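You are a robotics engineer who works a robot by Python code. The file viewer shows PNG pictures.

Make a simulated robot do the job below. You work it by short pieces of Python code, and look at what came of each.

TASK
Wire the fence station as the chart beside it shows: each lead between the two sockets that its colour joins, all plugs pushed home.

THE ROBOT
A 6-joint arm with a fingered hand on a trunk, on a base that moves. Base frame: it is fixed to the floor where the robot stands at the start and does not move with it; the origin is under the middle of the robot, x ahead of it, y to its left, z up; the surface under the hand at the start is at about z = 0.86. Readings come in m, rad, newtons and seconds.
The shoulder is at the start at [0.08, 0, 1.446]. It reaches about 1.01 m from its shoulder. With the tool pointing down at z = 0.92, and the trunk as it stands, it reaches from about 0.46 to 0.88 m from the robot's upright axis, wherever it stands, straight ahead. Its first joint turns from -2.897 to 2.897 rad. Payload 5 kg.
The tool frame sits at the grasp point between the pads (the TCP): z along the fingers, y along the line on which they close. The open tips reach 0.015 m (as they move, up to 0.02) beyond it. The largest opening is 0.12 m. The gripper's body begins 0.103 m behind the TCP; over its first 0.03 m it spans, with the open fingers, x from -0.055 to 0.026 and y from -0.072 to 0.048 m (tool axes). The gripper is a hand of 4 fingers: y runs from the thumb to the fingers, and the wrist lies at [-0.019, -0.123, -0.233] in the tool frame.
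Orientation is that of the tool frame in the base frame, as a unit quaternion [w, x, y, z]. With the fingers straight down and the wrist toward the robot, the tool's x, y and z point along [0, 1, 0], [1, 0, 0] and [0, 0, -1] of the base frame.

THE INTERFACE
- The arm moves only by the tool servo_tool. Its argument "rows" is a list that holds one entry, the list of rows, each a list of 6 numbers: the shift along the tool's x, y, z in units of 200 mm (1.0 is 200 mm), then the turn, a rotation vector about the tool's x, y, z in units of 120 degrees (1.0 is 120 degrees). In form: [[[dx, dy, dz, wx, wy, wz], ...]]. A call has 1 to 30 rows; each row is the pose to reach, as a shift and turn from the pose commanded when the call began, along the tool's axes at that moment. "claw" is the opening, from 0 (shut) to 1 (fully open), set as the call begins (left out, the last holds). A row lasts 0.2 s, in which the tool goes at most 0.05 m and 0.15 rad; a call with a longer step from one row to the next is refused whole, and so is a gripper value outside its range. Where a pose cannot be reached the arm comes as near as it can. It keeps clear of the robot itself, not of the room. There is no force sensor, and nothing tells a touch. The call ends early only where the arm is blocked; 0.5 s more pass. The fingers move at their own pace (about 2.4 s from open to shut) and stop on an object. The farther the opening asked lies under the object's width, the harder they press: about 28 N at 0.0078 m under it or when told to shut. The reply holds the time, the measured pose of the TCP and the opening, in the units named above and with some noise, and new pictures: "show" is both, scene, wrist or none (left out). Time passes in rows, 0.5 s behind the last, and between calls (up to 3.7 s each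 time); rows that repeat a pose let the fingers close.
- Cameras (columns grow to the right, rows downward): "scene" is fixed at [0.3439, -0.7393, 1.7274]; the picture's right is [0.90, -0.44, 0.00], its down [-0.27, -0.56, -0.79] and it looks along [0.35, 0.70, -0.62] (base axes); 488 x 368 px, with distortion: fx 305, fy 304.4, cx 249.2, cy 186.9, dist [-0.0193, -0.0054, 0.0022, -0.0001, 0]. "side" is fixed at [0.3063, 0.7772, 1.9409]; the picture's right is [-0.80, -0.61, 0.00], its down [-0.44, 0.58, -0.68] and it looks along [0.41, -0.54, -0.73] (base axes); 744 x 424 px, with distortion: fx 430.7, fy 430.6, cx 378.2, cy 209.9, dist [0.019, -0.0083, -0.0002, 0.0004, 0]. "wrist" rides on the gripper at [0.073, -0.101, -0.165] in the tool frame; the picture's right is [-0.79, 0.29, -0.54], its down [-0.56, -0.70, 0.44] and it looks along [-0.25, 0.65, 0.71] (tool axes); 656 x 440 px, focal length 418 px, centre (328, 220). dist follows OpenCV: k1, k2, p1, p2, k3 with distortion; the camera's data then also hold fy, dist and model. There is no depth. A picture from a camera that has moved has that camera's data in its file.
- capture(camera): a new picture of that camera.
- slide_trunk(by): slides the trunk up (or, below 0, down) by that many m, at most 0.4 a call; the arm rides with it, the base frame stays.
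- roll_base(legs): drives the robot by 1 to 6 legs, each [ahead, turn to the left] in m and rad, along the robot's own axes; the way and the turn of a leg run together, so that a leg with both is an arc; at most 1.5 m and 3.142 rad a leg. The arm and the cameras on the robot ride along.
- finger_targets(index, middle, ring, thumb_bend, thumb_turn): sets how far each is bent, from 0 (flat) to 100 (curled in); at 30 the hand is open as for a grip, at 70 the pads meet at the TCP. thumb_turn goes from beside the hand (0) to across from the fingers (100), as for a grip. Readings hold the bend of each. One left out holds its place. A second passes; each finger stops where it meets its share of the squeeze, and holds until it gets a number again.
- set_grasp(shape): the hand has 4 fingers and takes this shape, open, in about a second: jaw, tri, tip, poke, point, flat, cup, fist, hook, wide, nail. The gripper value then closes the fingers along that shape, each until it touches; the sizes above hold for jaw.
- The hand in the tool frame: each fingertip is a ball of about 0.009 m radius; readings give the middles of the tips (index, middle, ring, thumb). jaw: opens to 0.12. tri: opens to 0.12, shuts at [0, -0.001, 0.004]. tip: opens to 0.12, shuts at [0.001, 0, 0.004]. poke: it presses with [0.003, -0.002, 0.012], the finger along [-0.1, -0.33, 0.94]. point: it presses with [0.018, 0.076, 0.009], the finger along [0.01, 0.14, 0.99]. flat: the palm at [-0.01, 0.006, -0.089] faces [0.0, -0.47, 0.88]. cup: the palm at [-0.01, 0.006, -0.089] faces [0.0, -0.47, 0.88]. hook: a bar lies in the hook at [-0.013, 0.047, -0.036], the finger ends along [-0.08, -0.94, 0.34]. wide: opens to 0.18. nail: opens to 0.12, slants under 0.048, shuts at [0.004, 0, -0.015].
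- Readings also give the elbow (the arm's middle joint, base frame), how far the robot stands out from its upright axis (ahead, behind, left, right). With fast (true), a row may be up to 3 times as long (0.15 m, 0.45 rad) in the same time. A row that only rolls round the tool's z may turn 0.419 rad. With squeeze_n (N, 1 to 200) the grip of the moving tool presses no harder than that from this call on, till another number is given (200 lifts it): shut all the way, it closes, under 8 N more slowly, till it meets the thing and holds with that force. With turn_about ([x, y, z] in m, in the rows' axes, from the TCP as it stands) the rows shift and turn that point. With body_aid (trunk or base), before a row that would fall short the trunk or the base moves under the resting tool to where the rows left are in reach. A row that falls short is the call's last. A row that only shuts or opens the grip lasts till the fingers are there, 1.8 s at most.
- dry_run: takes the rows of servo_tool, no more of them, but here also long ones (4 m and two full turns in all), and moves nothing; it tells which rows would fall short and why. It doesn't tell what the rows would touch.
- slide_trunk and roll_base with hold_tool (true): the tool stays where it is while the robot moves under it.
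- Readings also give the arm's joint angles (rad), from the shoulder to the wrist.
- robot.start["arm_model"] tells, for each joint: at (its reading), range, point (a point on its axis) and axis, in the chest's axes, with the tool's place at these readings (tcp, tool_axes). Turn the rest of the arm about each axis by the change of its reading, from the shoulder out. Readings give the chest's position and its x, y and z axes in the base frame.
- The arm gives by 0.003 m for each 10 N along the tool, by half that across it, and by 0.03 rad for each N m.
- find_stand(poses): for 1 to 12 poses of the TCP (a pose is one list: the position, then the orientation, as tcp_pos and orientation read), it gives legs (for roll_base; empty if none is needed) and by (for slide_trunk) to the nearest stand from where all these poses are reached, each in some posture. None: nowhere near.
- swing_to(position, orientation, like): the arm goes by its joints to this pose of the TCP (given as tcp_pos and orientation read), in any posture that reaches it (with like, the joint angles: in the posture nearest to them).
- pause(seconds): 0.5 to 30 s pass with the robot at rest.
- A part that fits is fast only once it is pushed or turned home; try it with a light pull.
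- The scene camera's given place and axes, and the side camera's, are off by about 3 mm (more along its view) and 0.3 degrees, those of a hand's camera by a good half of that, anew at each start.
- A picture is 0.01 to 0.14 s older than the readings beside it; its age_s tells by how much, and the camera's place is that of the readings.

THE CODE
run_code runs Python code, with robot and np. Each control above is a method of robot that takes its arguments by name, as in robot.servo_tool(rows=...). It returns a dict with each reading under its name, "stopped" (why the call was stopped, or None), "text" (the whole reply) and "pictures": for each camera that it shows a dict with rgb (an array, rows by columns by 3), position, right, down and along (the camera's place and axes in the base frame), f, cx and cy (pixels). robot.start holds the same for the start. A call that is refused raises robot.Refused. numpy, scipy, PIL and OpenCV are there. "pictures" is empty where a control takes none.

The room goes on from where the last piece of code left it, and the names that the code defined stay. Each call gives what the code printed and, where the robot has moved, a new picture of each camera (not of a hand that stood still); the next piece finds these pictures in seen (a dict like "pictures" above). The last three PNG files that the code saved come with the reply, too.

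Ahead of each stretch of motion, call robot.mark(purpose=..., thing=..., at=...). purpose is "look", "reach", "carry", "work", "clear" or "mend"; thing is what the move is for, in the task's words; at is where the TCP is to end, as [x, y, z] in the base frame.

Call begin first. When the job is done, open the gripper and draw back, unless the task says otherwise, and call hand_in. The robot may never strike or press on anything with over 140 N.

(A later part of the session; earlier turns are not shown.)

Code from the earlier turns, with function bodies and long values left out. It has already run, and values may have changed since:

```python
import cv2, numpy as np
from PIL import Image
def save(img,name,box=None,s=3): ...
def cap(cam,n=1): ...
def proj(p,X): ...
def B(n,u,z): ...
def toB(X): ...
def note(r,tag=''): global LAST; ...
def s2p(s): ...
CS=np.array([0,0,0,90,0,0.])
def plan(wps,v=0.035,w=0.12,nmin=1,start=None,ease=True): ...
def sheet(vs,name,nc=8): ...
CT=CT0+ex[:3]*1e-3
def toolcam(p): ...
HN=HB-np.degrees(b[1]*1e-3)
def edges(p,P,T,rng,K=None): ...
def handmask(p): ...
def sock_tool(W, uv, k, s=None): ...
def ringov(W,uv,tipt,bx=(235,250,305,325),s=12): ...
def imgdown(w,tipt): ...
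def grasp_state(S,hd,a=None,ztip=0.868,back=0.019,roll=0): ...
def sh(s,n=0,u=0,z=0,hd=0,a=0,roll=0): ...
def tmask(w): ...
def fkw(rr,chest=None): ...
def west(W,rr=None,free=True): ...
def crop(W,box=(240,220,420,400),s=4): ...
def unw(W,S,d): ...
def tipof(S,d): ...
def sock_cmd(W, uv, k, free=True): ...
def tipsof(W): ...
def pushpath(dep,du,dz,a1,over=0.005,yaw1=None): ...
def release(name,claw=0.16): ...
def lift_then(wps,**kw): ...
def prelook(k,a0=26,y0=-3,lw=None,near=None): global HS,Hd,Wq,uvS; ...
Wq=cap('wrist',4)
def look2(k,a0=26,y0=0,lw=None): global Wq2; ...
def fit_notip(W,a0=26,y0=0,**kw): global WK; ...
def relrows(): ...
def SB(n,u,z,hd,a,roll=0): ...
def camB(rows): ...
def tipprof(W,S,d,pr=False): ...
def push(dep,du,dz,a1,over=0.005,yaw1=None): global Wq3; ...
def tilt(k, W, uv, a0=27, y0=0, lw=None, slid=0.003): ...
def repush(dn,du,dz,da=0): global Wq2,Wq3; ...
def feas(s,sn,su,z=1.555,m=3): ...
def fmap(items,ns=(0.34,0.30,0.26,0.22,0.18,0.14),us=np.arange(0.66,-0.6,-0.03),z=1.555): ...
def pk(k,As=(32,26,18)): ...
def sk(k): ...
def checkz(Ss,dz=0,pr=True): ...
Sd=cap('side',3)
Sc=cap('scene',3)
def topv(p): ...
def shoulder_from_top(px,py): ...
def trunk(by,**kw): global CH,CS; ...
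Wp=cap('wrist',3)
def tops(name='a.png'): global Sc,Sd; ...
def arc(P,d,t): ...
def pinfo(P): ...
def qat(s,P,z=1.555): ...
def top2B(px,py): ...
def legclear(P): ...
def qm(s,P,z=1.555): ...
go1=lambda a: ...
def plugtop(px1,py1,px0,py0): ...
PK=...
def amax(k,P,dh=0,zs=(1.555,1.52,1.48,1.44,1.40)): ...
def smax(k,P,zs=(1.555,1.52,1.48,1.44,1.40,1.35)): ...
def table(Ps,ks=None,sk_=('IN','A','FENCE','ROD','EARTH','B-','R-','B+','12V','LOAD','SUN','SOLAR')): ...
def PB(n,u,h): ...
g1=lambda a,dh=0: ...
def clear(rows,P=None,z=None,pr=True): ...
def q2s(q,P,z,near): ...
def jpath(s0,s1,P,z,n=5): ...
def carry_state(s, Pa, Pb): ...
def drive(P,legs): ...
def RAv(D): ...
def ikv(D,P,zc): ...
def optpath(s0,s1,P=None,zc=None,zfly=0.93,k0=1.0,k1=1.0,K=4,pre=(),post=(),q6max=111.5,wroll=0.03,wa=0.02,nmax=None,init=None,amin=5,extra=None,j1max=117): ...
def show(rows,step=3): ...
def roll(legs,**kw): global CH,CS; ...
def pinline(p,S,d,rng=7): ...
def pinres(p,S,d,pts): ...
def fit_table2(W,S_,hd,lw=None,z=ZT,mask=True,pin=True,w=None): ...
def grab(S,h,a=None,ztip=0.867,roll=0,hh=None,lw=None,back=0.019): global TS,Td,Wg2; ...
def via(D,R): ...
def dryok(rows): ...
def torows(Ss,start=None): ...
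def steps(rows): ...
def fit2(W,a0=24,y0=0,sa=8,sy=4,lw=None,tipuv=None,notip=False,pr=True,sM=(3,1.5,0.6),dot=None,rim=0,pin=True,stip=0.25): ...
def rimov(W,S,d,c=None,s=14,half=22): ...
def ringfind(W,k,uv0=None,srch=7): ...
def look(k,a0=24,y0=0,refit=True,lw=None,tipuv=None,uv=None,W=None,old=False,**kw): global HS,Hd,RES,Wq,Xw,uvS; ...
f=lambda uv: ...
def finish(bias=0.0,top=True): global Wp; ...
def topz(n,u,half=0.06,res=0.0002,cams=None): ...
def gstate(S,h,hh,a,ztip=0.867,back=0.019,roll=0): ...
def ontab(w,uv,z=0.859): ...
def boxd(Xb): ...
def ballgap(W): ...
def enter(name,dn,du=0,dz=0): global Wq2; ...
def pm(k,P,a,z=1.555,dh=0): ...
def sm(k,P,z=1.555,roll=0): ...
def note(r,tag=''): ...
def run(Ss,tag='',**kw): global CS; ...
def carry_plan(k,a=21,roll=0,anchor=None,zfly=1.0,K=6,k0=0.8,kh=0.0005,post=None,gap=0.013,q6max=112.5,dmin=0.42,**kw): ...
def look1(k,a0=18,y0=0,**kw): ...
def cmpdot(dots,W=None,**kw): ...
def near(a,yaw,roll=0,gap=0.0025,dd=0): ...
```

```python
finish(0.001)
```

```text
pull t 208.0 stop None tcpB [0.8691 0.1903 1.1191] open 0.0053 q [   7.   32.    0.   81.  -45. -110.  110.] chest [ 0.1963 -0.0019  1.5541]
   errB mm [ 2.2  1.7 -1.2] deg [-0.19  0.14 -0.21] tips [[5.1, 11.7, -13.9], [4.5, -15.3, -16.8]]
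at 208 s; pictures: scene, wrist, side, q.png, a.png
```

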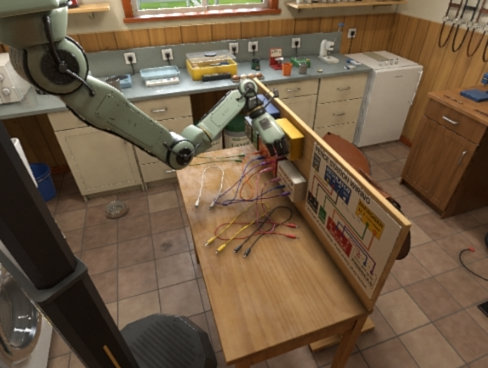

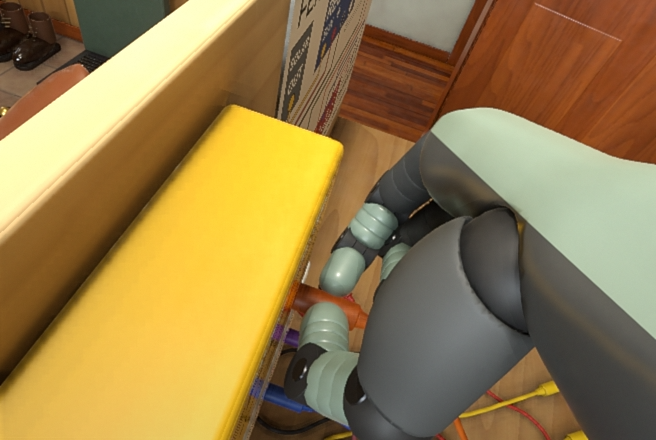

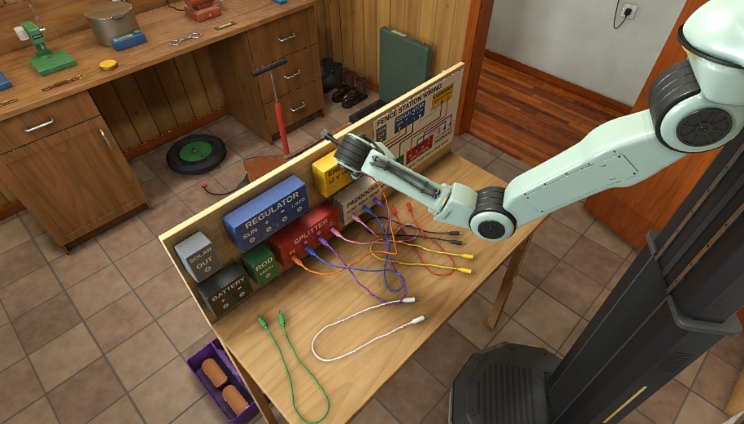

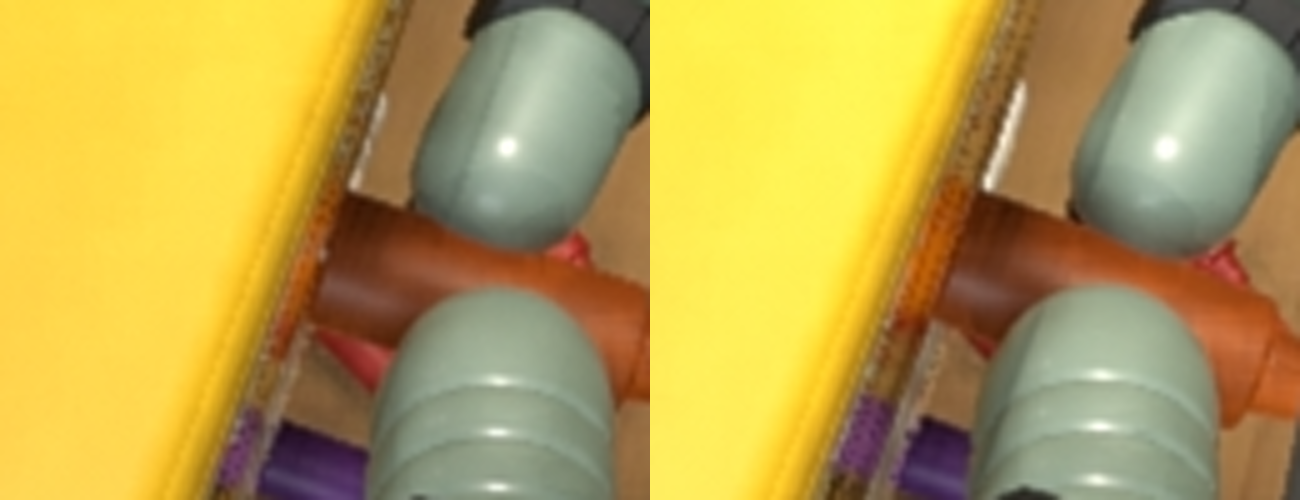

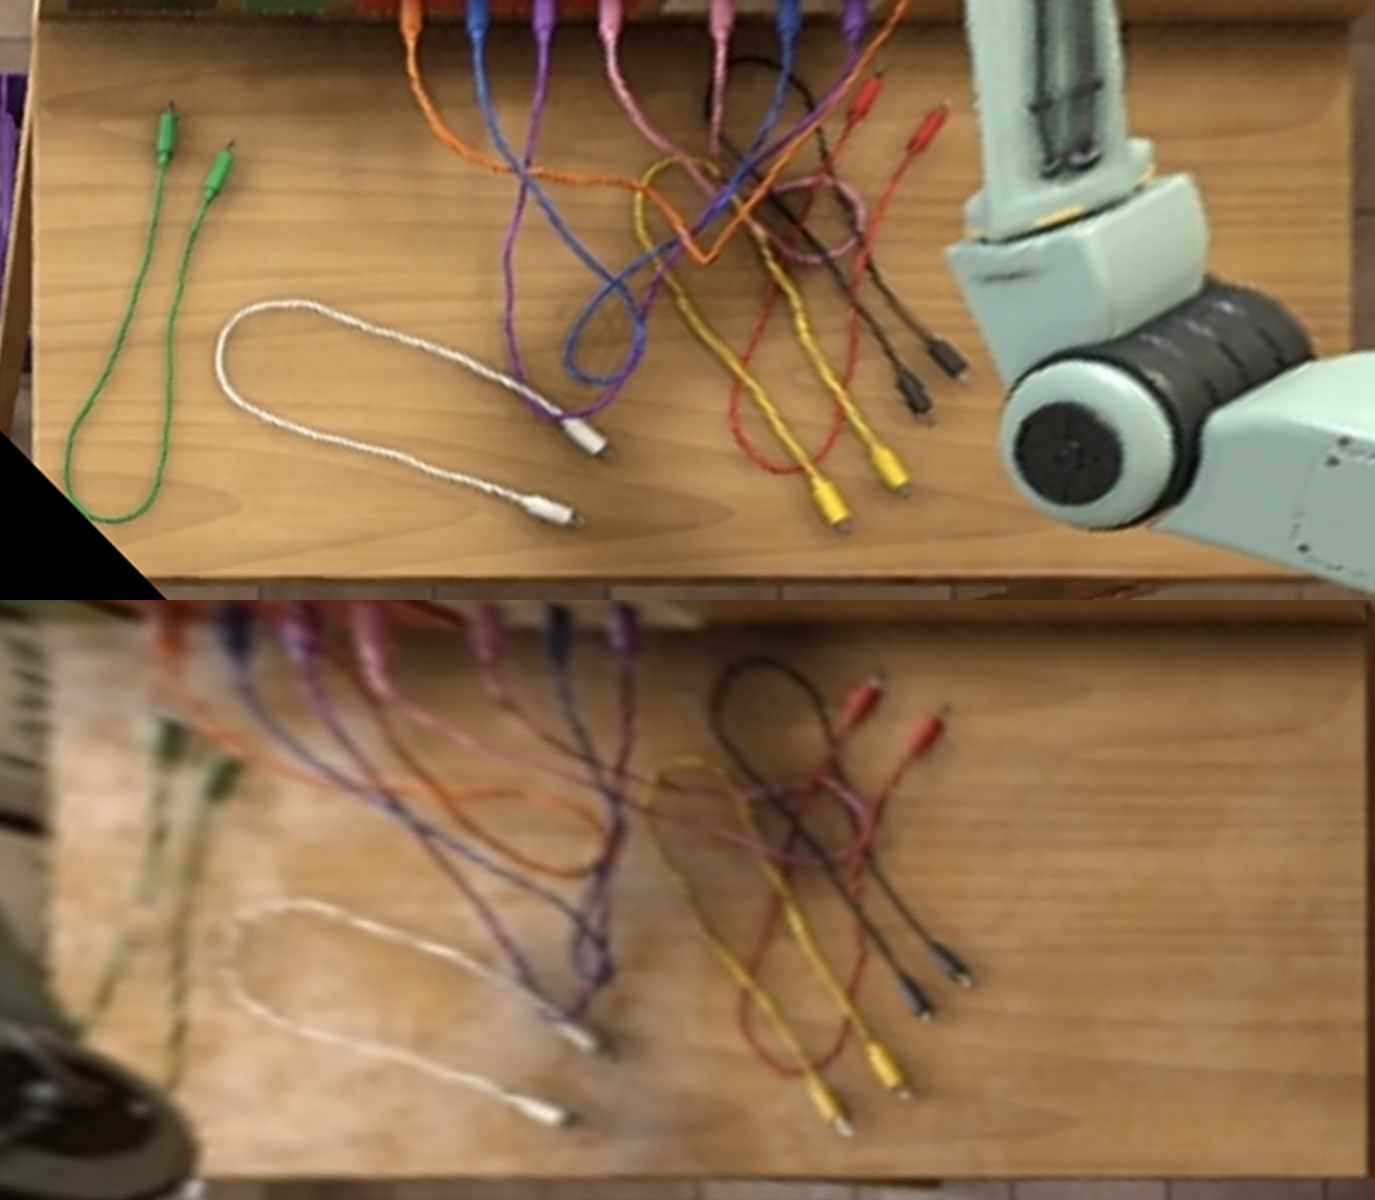

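```python
P2=np.array(LAST['robot x, y, heading'])
for k in('bk1','bk2'): print(k,[(a,round(pm(k,P2,a),1)) for a in(30,28,26,24,22,20,18,16)],[(a,round(pm(k,P2,a,dh=-10),1)) for a in(28,26,24,22,20)])
HM=np.zeros((440,656),np.uint8);cv2.fillPoly(HM,[np.array([(280,440),(285,350),(300,300),(320,255),(420,135),(445,108),(500,108),(656,160),(656,440)])],1)
def viewscore(s,X):
    p,R=s2p(s);c=toolcam(Wp);Xt=(X-p)@R;uv=proj(c,Xt);ok=((Xt-CT)@c['along']>0.05)&(uv[:,0]>5)&(uv[:,0]<650)&(uv[:,1]>5)&(uv[:,1]<435)
    return sum(1 for u,o in zip(uv,ok) if o and not HM[int(u[1]),int(u[0])])/len(X),np.linalg.norm(Xt-CT,axis=1).mean()
Xc=np.array([B(n_,u_,0.862) for n_ in np.arange(0.66,0.86,0.03) for u_ in np.arange(0.03,0.19,0.03)])
pre=sh(gstate(*PK['bk2'],PK['bk2'][1],19),z=0.017)
rr=relrows()
CAB=[B(0.83,0.192,1.129),B(0.79,0.19,1.11),B(0.76,0.19,1.06),B(0.74,0.19,1.0)]
def cabpen(D,R,rad=0.025):
    hp_=D[:,None,:3]+np.einsum('nij,kj->nki',R,HP2);d=np.linalg.norm(hp_[:,:,None]-np.array(CAB)[None,None],axis=3).min((1,2))
    far=np.minimum(np.minimum(np.linalg.norm(D[:,:3]-D[0,:3],axis=1),np.linalg.norm(D[:,:3]-D[-1,:3],axis=1))/0.06,1)**2
    return np.maximum(rad*far-d,0)*300
HP2=np.array([[0.004,0.02,-0.013],[0.004,-0.02,-0.016],[0.004,-0.045,-0.04],[0.0,0.05,-0.05],[-0.014,0.02,-0.045],[-0.036,0.02,-0.05],[-0.03,0.05,-0.08],[0.0,-0.06,-0.08],[-0.04,-0.02,-0.1],[0.0,0.04,-0.11],[-0.02,-0.05,-0.14],[0.073,-0.101,-0.165]])
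wps=optpath(rr[-1],pre,zfly=1.0,k0=0.0,k1=0.6,K=6,q6max=112.5,kh=0.0005,pre=[sh(rr[-1],n=-0.015,u=-0.01,z=0.018,hd=8)],extra=lambda D,R:cabpen(D,R,0.04))
rows=plan(wps,start=rr[-1],v=0.048,w=0.143);out=clear(rows)
for i,s in enumerate(rows): print(i,toB(s[:3]).round(3),(s[3:]-[HN,0,0]).round(),np.round(viewscore(s,Xc),2),out[i,0].round())
```

```text
bk1 [(30, np.float64(-1.5)), (28, np.float64(3.9)), (26, np.float64(3.0)), (24, np.float64(2.3)), (22, np.float64(1.9)), (20, np.float64(1.7)), (18, np.float64(1.5)), (16, np.float64(1.5))] [(28, np.float64(4.8)), (26, np.float64(4.0)), (24, np.float64(3.6)), (22, np.float64(3.3)), (20, np.float64(3.2))]
bk2 [(30, np.float64(-23.7)), (28, np.float64(-17.8)), (26, np.float64(-12.0)), (24, np.float64(-6.3)), (22, np.float64(-0.7)), (20, np.float64(4.7)), (18, np.float64(4.1)), (16, np.float64(3.5))] [(28, np.float64(-18.6)), (26, np.float64(-12.4)), (24, np.float64(-6.2)), (22, np.float64(-0.2)), (20, np.float64(5.7))]
rows 30 joint margin 3.0(row 25) hand 36 cam 123 wrist 111 | over table hand 56 cam 189 q [   7.    2.    0.   39.  -46. -112. -136.] [ 53.  33.   0. 118.  44. -76. 103.]
0 [0.842 0.183 1.136] [ 3. 22.  0.] [0.  0.5] 4.0
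1 [0.832 0.174 1.139] [11. 22.  0.] [0.02 0.5 ] 7.0
2 [0.826 0.165 1.134] [19. 23.  0.] [0.02 0.49] 12.0
3 [0.82  0.156 1.127] [27. 23.  0.] [0.02 0.47] 17.0
4 [0.815 0.148 1.118] [35. 24.  0.] [0.02 0.46] 23.0
5 [0.809 0.14  1.109] [43. 24.  0.] [0.05 0.45] 28.0
6 [0.803 0.133 1.1  ] [51. 24.  0.] [0.1  0.44] 33.0
7 [0.797 0.126 1.09 ] [59. 25.  0.] [0.12 0.42] 36.0
8 [0.79  0.119 1.08 ] [66. 25.  0.] [0.12 0.41] 39.0
9 [0.784 0.112 1.07 ] [74. 25.  0.] [0.19 0.4 ] 39.0
10 [0.778 0.106 1.06 ] [82. 25.  0.] [0.19 0.39] 39.0
11 [0.771 0.1   1.05 ] [90. 25.  0.] [0.21 0.38] 37.0
12 [0.765 0.094 1.039] [98. 25.  0.] [0.26 0.38] 34.0
13 [0.758 0.088 1.029] [106.  25.   0.] [0.33 0.37] 30.0
14 [0.752 0.082 1.018] [114.  25.   0.] [0.4  0.36] 26.0
15 [0.745 0.076 1.008] [122.  25.   0.] [0.43 0.36] 23.0
16 [0.739 0.07  0.997] [130.  25.   0.] [0.45 0.35] 19.0
17 [0.732 0.064 0.987] [138.  25.   0.] [0.43 0.35] 15.0
18 [0.726 0.058 0.976] [146.  25.   0.] [0.4  0.34] 12.0
19 [0.719 0.052 0.965] [154.  24.   0.] [0.38 0.33] 10.0
20 [0.713 0.046 0.955] [162.  24.   0.] [0.33 0.33] 7.0
21 [0.707 0.04  0.944] [170.  24.   0.] [0.31 0.32] 5.0
22 [0.7   0.034 0.934] [178.  23.   0.] [0.19 0.32] 4.0
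23 [0.694 0.028 0.923] [186.  23.   0.] [0.14 0.31] 3.0
24 [0.687 0.022 0.912] [194.  22.   0.] [0.07 0.31] 3.0
25 [0.681 0.016 0.902] [202.  21.  -0.] [0.02 0.3 ] 3.0
26 [0.674 0.01  0.891] [210.  21.  -0.] [0.   0.29] 3.0
27 [0.668 0.004 0.88 ] [218.  20.  -0.] [0.   0.28] 4.0
28 [ 0.663 -0.001  0.872] [223.  19.  -0.] [0.   0.28] 4.0
29 [ 0.661 -0.003  0.869] [226.  19.   0.] [0.   0.28] 4.0
at 208 s; pictures: none, as the robot has not moved
```

```python
if dryok(rows):
    robot.mark(purpose='clear',thing='orange plug in FENCE',at=rr[-1][:3].tolist())
    r=run(rr,'release',claw=0.16,squeeze_n=200)
    Wr=cap('wrist',1)
    robot.mark(purpose='reach',thing='black plug',at=pre[:3].tolist())
    r=run(rows[:16],'fly');rest=rows[16:]
    cap('wrist');Wm=cap('wrist',3);save(Wm['rgb'],'a.png',(0,0,656,440),2.4);sheet([crop(Wr,(225,240,355,350),5)],'q.png')
```

```text
release t 209.1 stop None tcpB [0.8498 0.1892 1.1292] open 0.0186 q [   6.   30.    0.   86.  -47. -112.  108.] chest [ 0.195  -0.0011  1.5531]
   errB mm [ 0.9  0.6 -0.1] deg [-0.19  0.14 -0.21] tips [[3.4, 18.5, -14.0], [4.1, -21.2, -16.3]]
fly t 212.8 stop None tcpB [0.7459 0.0763 1.0079] open 0.0195 q [ 52.  12.   0.  92.  43. -92. -34.] chest [ 0.1959 -0.0012  1.5547]
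   errB mm [0.5 0.6 0. ] deg [ 0.13 -0.03 -0.05] tips [[3.8, 19.0, -14.0], [3.6, -19.4, -17.1]]
at 213 s; pictures: scene, wrist, side, a.png, q.png
```

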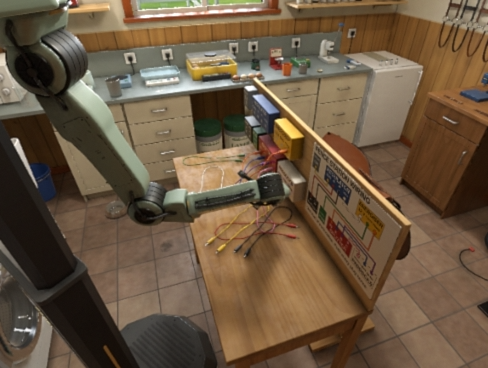

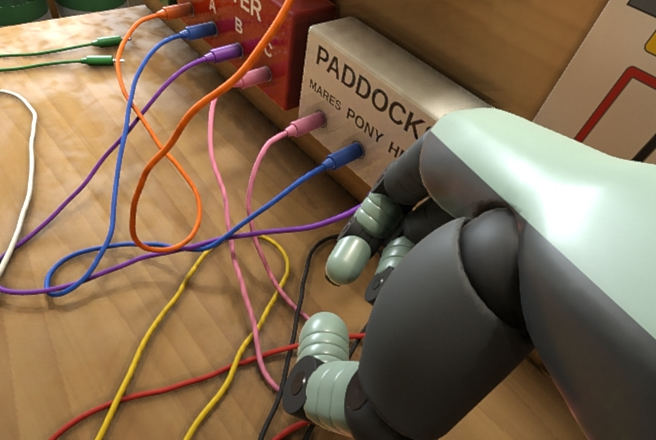

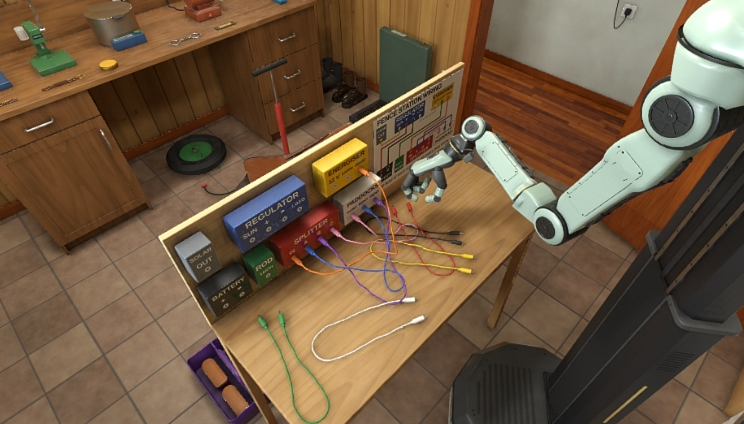

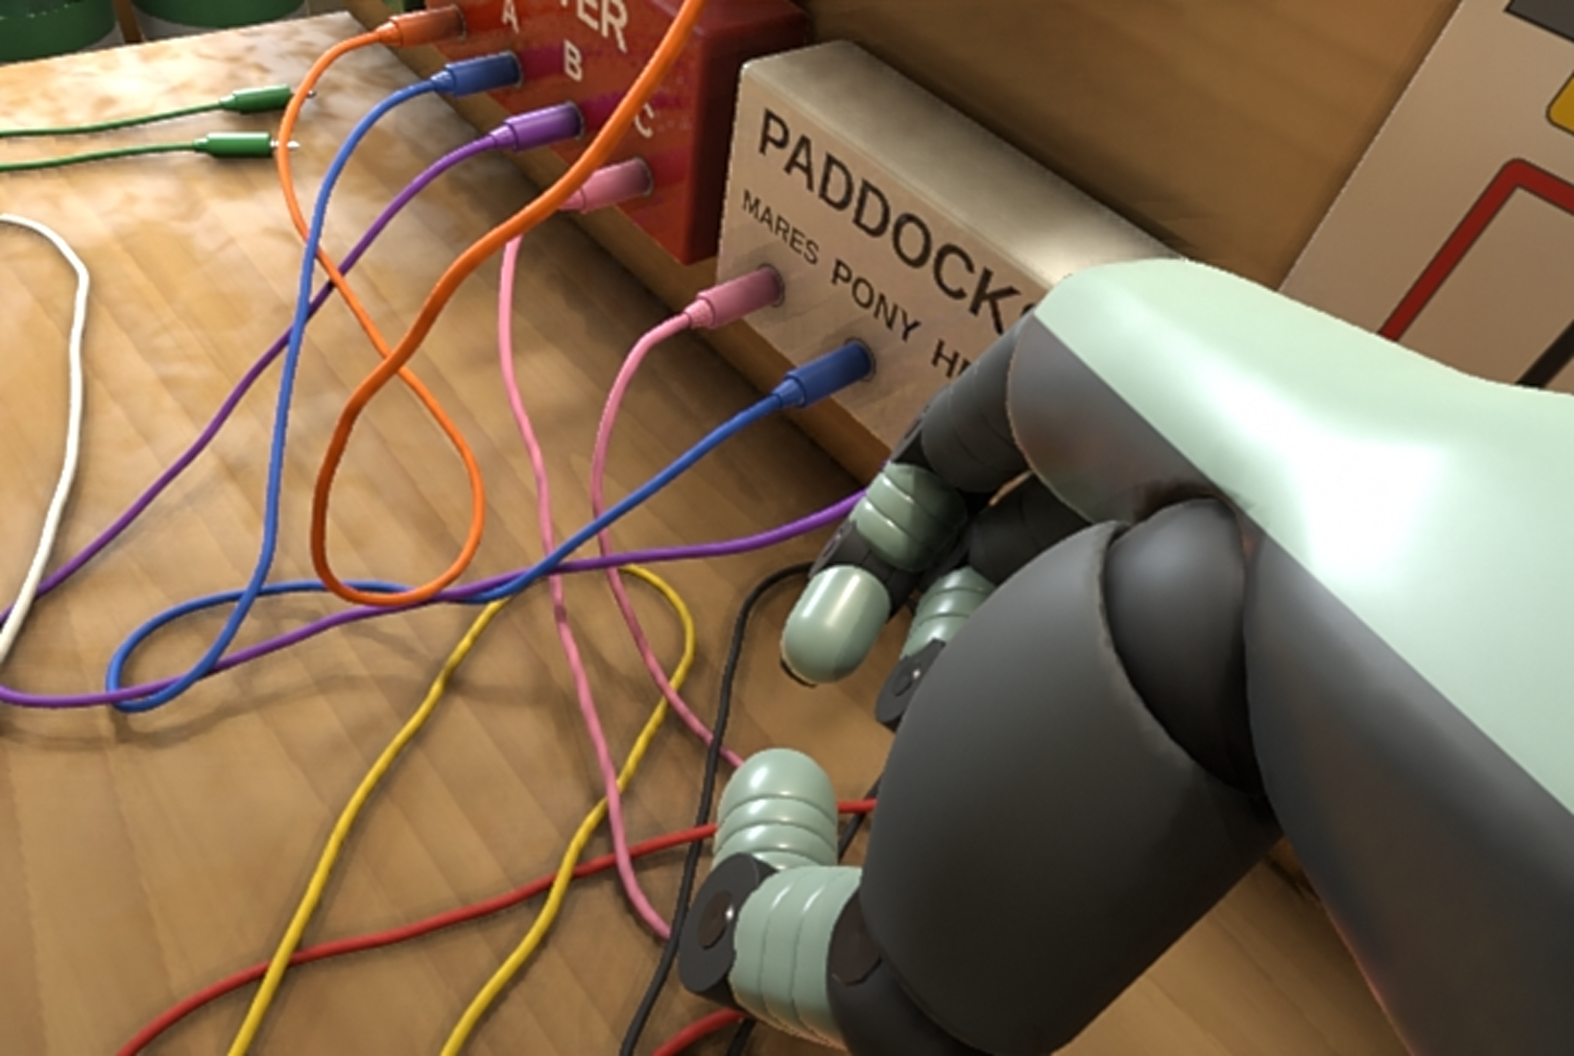

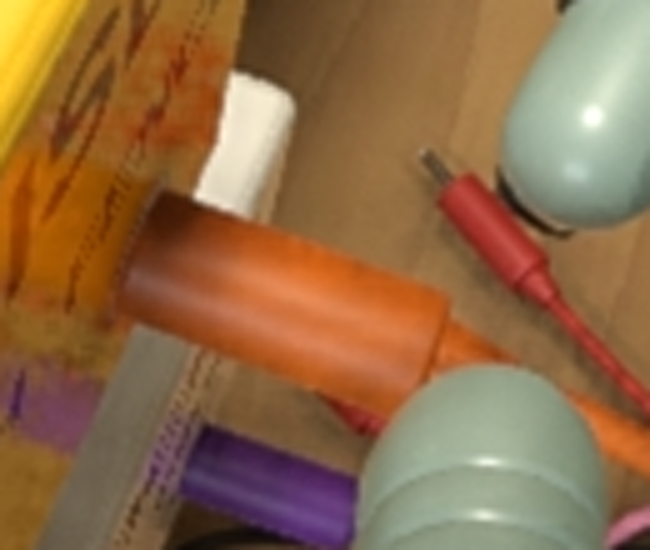

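```python
def PS(n,u,h):
    X=B(n,u,0);th=np.radians(h+HN);return np.array([X[0]-0.08*np.cos(th),X[1]-0.08*np.sin(th),th])
ZS=(1.555,1.53,1.50,1.47,1.44,1.41,1.38)
def bestp(k,P,As=(32,30,28,26,24,22,20,18,16)):
    for a in As:
        for z in ZS:
            if pm(k,P,a,z)>2: return '%d/%d'%(a,round((1.555-z)*100))
    return '-'
def bests(k,P):
    b=max([(min(sm(k,P,z,ro),3.01),-i,-abs(ro),z,ro) for i,z in enumerate(ZS) for ro in(0,4,8)])
    return '%d/%d%s'%(b[0],round((1.555-b[3])*100),'r%d'%b[4] if b[4] else '') if b[0]>1 else '-'
def scan(ns,us,pks,sks,h=60):
    print(' '*10+' '.join('%-6s'%k for k in list(pks)+list(sks)))
    for n_ in ns:
        for u_ in us:
            P=PS(n_,u_,h);print('%.2f %.2f '%(n_,u_)+' '.join('%-6s'%bestp(k,P) for k in pks)+' '+' '.join('%-6s'%bests(k,P) for k in sks),'leg %.2f'%legclear(P))
scan((0.30,0.27,0.24,0.21),(0.30,0.33,0.36,0.39,0.42,0.48,0.54),('ye1','ye2','rd1','rd2','gr1','gr2','wh1','wh2'),('B-','B+','ROD','SUN','SOLAR','R+','R-','EARTH','12V','LOAD'))
```

```text
ye1    ye2    rd1    rd2    gr1    gr2    wh1    wh2    B-     B+     ROD    SUN    SOLAR  R+     R-     EARTH  12V    LOAD  
0.30 0.30 -      -      32/0   32/0   32/12  32/15  -      -      3/0r4  3/2r8  3/0    -      -      -      -      3/0    3/0    -      leg 0.51
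0.30 0.33 -      26/0   32/0   32/0   32/8   32/12  -      -      3/0    3/0r8  3/0    -      -      -      -      3/0    3/0    2/0    leg 0.48
0.30 0.36 -      20/0   32/0   32/0   32/5   32/8   -      -      3/0    3/0    3/0    -      -      -      1/0    3/0    3/0    3/0    leg 0.46
0.30 0.39 28/0   20/2   32/0   32/0   32/2   32/5   -      -      3/0    3/0    3/0    -      -      -      2/0    3/0    3/0    3/0    leg 0.43
0.30 0.42 20/0   -      32/2   32/2   32/0   32/2   -      -      3/0    3/0    3/0    -      -      1/0    3/0    3/0    3/0    3/0    leg 0.41
0.30 0.48 -      -      32/5   32/5   32/0   32/0   -      -      3/0    3/0    3/0    2/0    -      3/0    3/0    3/0    3/0    3/0    leg 0.36
0.30 0.54 -      -      32/8   32/12  32/0   32/0   32/0   -      3/0    3/0    3/0    3/0    -      3/0    3/0    3/0    3/0    3/0    leg 0.32
0.27 0.30 -      24/0   32/2   32/2   32/15  32/18  -      -      3/2r8  3/8r8  3/0    -      3/0    -      1/0    3/0    3/0    3/0    leg 0.53
0.27 0.33 -      18/0   32/2   32/2   32/12  32/15  -      -      3/0r4  3/2r8  3/0    -      2/0r8  1/0    2/0    3/0    3/0    3/0    leg 0.50
0.27 0.36 26/0   20/2   32/2   32/2   32/8   32/12  -      -      3/0    3/0r8  3/0    -      1/0r8  1/0    3/0    3/0    3/0    3/0    leg 0.48
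0.27 0.39 20/0   -      32/5   32/5   32/5   32/8   -      -      3/0    3/0r4  3/0    1/0    -      2/0    3/0    3/0    3/0    3/0    leg 0.45
0.27 0.42 -      -      32/5   32/5   32/2   32/5   -      -      3/0    3/0    3/0    2/0    -      3/0    3/0    3/0    3/0    3/0    leg 0.43
0.27 0.48 -      -      32/8   32/8   32/0   32/2   -      -      3/0    3/0    3/0    3/0    -      3/0    3/0    3/0    3/0    3/0    leg 0.38
0.27 0.54 -      -      32/12  32/15  32/0   32/0   22/0   -      3/0    3/0    3/0    3/0    2/0    3/0    3/0    3/0    3/0    3/0    leg 0.35
0.24 0.30 28/0   16/0   32/5   32/5   32/18  -      -      -      3/5r8  3/15r8 3/0r4  3/0    3/0r4  3/0    3/0    3/0    3/0    3/0    leg 0.54
0.24 0.33 24/0   16/2   32/5   32/5   32/15  32/15  -      -      3/2r8  3/8r8  3/0    3/0    3/0    3/0    3/0    3/0    3/0    3/0    leg 0.52
0.24 0.36 18/0   -      32/8   32/5   32/12  32/12  -      -      3/0r8  3/5r8  3/0    3/0    3/0    3/0    3/0    3/0    3/0    3/0    leg 0.49
0.24 0.39 -      -      32/8   32/8   32/8   32/12  -      -      3/0    3/0r8  3/0    3/0    3/0    3/0    3/0    3/0    3/0    3/0    leg 0.47
0.24 0.42 -      -      32/8   32/8   32/5   32/8   28/0   -      3/0    3/0r4  3/0    3/0    3/0    3/0    3/0    3/0    3/0    3/0    leg 0.45
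0.24 0.48 -      -      32/12  32/15  32/2   32/5   22/0   -      3/0    3/0    3/0    3/0    3/0    3/0    3/0    3/0    3/0    3/0    leg 0.41
0.24 0.54 -      -      32/18  32/18  32/0   32/0   20/2   -      3/0    3/0    3/0    3/0    3/0    3/0    3/0    3/0    3/0    3/0    leg 0.37
0.21 0.30 20/0   -      32/8   32/8   -      -      24/0   -      3/12r8 -      3/2r4  3/0    3/5r8  3/0    3/0    3/0    3/0    3/0    leg 0.56
0.21 0.33 16/0   -      32/12  32/8   32/18  -      24/0   -      3/8r4  3/15r8 3/0r4  3/0    3/0r4  3/0    3/0    3/0    3/0    3/0    leg 0.54
0.21 0.36 16/2   -      32/12  32/12  32/15  32/18  22/0   -      3/2r8  3/8r8  3/0    3/0    3/0    3/0    3/0    3/0    3/0    3/0    leg 0.51
0.21 0.39 -      -      32/12  32/12  32/12  32/15  20/0   -      3/0r8  3/5r8  3/0    3/0    3/0    3/0    3/0    3/0    3/0    3/0    leg 0.49
0.21 0.42 -      -      32/15  32/15  32/12  32/12  18/0   -      3/0r4  3/2r8  3/0    3/0    3/0    3/0    3/0    3/0    3/0    3/0    leg 0.47
0.21 0.48 -      -      32/18  32/18  32/5   32/8   20/2   -      3/0    3/0r4  3/0    3/0    3/0    3/0    3/0    3/0    3/0    3/0    leg 0.43
0.21 0.54 -      -      -      -      32/2   32/5   -      32/0   3/0    3/0    3/0    3/0    3/0    3/0    3/0    3/0    3/0    3/0    leg 0.40
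at 213 s; pictures: none, as the robot has not moved
```

```python
import inspect
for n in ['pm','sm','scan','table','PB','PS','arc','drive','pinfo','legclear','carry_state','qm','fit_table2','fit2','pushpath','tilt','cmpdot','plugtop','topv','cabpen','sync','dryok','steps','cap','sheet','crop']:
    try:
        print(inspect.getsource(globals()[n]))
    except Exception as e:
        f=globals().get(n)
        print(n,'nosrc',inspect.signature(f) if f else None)
tops()
Image.fromarray(Sd['rgb']).resize((1488,848),Image.LANCZOS).save('b.png')
Image.fromarray(Sc['rgb']).resize((1464,1104),Image.LANCZOS).save('c.png')
for k,v in PK.items(): print(k,toB(v[0]).round(3),round(v[1]-HN))
print(toB(CS[:3]),CS[3:]-[HN,0,0],pinfo(np.array(LAST['robot x, y, heading'])))
```

```text
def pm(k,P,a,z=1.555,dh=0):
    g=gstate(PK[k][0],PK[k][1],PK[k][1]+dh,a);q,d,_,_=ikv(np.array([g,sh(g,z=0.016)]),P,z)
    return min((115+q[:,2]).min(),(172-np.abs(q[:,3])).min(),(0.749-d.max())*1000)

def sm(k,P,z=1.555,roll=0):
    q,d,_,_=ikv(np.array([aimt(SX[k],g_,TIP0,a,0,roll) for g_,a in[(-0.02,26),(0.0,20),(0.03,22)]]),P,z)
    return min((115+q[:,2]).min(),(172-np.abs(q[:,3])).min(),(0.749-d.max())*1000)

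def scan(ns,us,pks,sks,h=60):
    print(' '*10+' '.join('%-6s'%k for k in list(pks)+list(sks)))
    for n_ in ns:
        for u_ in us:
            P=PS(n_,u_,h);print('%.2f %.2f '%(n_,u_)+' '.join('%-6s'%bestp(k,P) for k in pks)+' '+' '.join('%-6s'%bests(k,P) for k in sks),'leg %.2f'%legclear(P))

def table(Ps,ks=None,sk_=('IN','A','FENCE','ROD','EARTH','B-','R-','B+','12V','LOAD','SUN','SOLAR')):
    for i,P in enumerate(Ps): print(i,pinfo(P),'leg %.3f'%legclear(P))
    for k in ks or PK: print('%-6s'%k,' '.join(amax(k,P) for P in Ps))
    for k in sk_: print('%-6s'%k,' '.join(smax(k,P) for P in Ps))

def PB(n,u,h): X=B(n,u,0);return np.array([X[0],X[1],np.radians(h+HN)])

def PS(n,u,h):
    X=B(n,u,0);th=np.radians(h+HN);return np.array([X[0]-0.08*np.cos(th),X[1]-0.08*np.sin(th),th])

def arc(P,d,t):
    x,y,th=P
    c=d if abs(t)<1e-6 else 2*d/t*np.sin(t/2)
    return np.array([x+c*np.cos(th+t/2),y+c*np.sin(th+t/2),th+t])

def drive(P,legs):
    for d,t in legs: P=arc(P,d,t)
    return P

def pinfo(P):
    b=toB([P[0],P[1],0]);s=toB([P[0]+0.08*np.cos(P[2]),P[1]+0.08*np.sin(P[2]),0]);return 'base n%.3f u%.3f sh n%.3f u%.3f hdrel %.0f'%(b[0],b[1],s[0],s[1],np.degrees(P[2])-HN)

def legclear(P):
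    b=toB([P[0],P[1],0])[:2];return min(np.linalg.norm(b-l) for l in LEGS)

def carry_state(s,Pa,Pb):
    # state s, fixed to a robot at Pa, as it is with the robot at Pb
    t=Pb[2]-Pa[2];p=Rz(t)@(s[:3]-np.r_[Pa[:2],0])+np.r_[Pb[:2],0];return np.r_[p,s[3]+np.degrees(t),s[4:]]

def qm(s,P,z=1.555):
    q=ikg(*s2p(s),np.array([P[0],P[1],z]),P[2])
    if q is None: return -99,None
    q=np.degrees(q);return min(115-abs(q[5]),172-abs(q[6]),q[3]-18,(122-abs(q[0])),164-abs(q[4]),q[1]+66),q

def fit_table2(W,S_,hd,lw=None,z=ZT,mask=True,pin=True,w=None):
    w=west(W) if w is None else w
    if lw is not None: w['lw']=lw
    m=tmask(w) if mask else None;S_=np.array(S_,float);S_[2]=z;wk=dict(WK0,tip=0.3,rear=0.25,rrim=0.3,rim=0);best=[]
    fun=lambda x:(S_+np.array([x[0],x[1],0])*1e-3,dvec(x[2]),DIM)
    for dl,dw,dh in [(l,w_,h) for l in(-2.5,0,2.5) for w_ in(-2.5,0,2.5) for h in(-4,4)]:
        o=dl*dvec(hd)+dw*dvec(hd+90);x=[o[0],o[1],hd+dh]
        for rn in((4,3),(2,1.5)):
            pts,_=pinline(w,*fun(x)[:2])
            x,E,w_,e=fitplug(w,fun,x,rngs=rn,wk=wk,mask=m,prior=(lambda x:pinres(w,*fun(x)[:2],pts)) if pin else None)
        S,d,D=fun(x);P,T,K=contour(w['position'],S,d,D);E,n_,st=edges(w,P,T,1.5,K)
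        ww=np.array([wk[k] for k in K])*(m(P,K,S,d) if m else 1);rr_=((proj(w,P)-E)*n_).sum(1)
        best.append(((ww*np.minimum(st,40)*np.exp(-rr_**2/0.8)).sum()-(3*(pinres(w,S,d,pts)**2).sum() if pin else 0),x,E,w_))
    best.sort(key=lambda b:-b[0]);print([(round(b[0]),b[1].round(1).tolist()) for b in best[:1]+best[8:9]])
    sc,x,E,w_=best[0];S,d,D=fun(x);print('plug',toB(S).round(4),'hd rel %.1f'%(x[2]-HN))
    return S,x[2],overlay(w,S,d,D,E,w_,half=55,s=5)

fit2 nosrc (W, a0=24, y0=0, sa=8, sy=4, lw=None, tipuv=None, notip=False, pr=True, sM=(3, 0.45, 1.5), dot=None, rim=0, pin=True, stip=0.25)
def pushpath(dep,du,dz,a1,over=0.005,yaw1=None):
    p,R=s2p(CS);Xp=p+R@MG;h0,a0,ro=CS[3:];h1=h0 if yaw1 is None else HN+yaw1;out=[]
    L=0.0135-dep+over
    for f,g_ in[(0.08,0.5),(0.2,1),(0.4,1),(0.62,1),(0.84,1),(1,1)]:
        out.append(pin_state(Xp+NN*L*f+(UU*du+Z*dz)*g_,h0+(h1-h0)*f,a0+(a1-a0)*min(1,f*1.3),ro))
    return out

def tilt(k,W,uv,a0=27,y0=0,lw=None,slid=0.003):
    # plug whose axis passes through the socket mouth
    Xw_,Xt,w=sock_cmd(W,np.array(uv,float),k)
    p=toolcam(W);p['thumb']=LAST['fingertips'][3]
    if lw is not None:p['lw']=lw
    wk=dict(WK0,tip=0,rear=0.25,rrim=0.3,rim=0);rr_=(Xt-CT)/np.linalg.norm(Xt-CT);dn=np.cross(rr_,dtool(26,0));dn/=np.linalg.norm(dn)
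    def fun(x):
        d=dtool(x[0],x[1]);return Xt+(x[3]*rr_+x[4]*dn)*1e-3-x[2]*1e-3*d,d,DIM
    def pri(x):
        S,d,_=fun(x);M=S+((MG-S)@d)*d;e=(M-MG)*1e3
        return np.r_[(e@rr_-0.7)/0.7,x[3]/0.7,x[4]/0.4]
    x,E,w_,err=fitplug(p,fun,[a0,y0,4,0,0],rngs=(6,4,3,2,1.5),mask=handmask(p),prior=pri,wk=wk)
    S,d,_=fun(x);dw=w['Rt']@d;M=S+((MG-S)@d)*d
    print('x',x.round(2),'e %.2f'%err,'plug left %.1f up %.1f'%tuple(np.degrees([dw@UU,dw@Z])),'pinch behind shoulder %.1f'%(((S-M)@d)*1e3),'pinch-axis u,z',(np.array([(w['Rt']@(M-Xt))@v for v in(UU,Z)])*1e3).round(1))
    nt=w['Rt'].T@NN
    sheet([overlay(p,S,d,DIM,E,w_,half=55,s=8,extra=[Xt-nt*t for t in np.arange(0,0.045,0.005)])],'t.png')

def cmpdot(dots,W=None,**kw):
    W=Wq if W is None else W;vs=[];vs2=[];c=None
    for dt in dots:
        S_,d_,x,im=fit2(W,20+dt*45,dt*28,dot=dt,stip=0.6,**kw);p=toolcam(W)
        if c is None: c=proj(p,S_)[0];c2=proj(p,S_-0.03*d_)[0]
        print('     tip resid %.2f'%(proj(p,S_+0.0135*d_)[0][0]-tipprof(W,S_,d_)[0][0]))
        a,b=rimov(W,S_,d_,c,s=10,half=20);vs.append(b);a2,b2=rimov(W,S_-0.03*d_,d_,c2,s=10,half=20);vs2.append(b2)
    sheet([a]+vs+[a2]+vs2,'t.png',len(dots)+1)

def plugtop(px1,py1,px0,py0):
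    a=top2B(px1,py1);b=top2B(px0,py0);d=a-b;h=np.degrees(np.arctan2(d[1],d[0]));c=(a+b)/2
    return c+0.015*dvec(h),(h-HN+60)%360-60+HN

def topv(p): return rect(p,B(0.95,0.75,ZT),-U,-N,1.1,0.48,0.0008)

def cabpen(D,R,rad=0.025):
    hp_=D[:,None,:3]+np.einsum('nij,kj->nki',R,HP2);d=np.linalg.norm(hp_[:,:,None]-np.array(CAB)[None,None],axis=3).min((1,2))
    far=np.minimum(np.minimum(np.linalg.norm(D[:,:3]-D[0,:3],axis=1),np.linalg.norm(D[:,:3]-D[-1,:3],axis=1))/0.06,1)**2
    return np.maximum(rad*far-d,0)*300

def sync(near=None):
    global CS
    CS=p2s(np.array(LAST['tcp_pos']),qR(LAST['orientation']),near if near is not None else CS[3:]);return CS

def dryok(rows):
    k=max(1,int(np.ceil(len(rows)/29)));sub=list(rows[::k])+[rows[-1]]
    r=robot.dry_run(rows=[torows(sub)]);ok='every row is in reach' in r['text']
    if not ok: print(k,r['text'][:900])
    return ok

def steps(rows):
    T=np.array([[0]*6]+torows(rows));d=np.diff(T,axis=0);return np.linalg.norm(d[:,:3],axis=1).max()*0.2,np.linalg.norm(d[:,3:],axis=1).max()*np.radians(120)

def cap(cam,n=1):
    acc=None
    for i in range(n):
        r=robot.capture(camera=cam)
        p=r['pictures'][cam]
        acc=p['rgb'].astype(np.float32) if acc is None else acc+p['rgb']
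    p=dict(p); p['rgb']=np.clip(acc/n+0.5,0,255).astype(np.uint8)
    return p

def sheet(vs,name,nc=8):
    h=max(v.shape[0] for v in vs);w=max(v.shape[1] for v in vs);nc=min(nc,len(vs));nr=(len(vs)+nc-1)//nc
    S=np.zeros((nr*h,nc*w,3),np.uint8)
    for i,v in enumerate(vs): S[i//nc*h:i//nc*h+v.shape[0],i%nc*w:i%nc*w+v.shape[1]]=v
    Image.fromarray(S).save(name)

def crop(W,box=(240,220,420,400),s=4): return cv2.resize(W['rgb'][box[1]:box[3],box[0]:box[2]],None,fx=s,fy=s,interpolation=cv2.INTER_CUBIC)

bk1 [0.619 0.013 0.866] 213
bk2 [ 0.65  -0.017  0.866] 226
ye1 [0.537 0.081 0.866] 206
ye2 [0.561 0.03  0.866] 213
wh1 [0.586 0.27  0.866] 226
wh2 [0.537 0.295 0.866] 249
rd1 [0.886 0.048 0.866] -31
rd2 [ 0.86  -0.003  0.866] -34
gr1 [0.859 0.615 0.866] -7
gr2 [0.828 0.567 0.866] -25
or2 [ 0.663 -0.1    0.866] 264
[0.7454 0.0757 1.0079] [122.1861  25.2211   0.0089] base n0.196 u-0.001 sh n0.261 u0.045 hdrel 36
at 213 s; pictures: a.png, b.png, c.png
```

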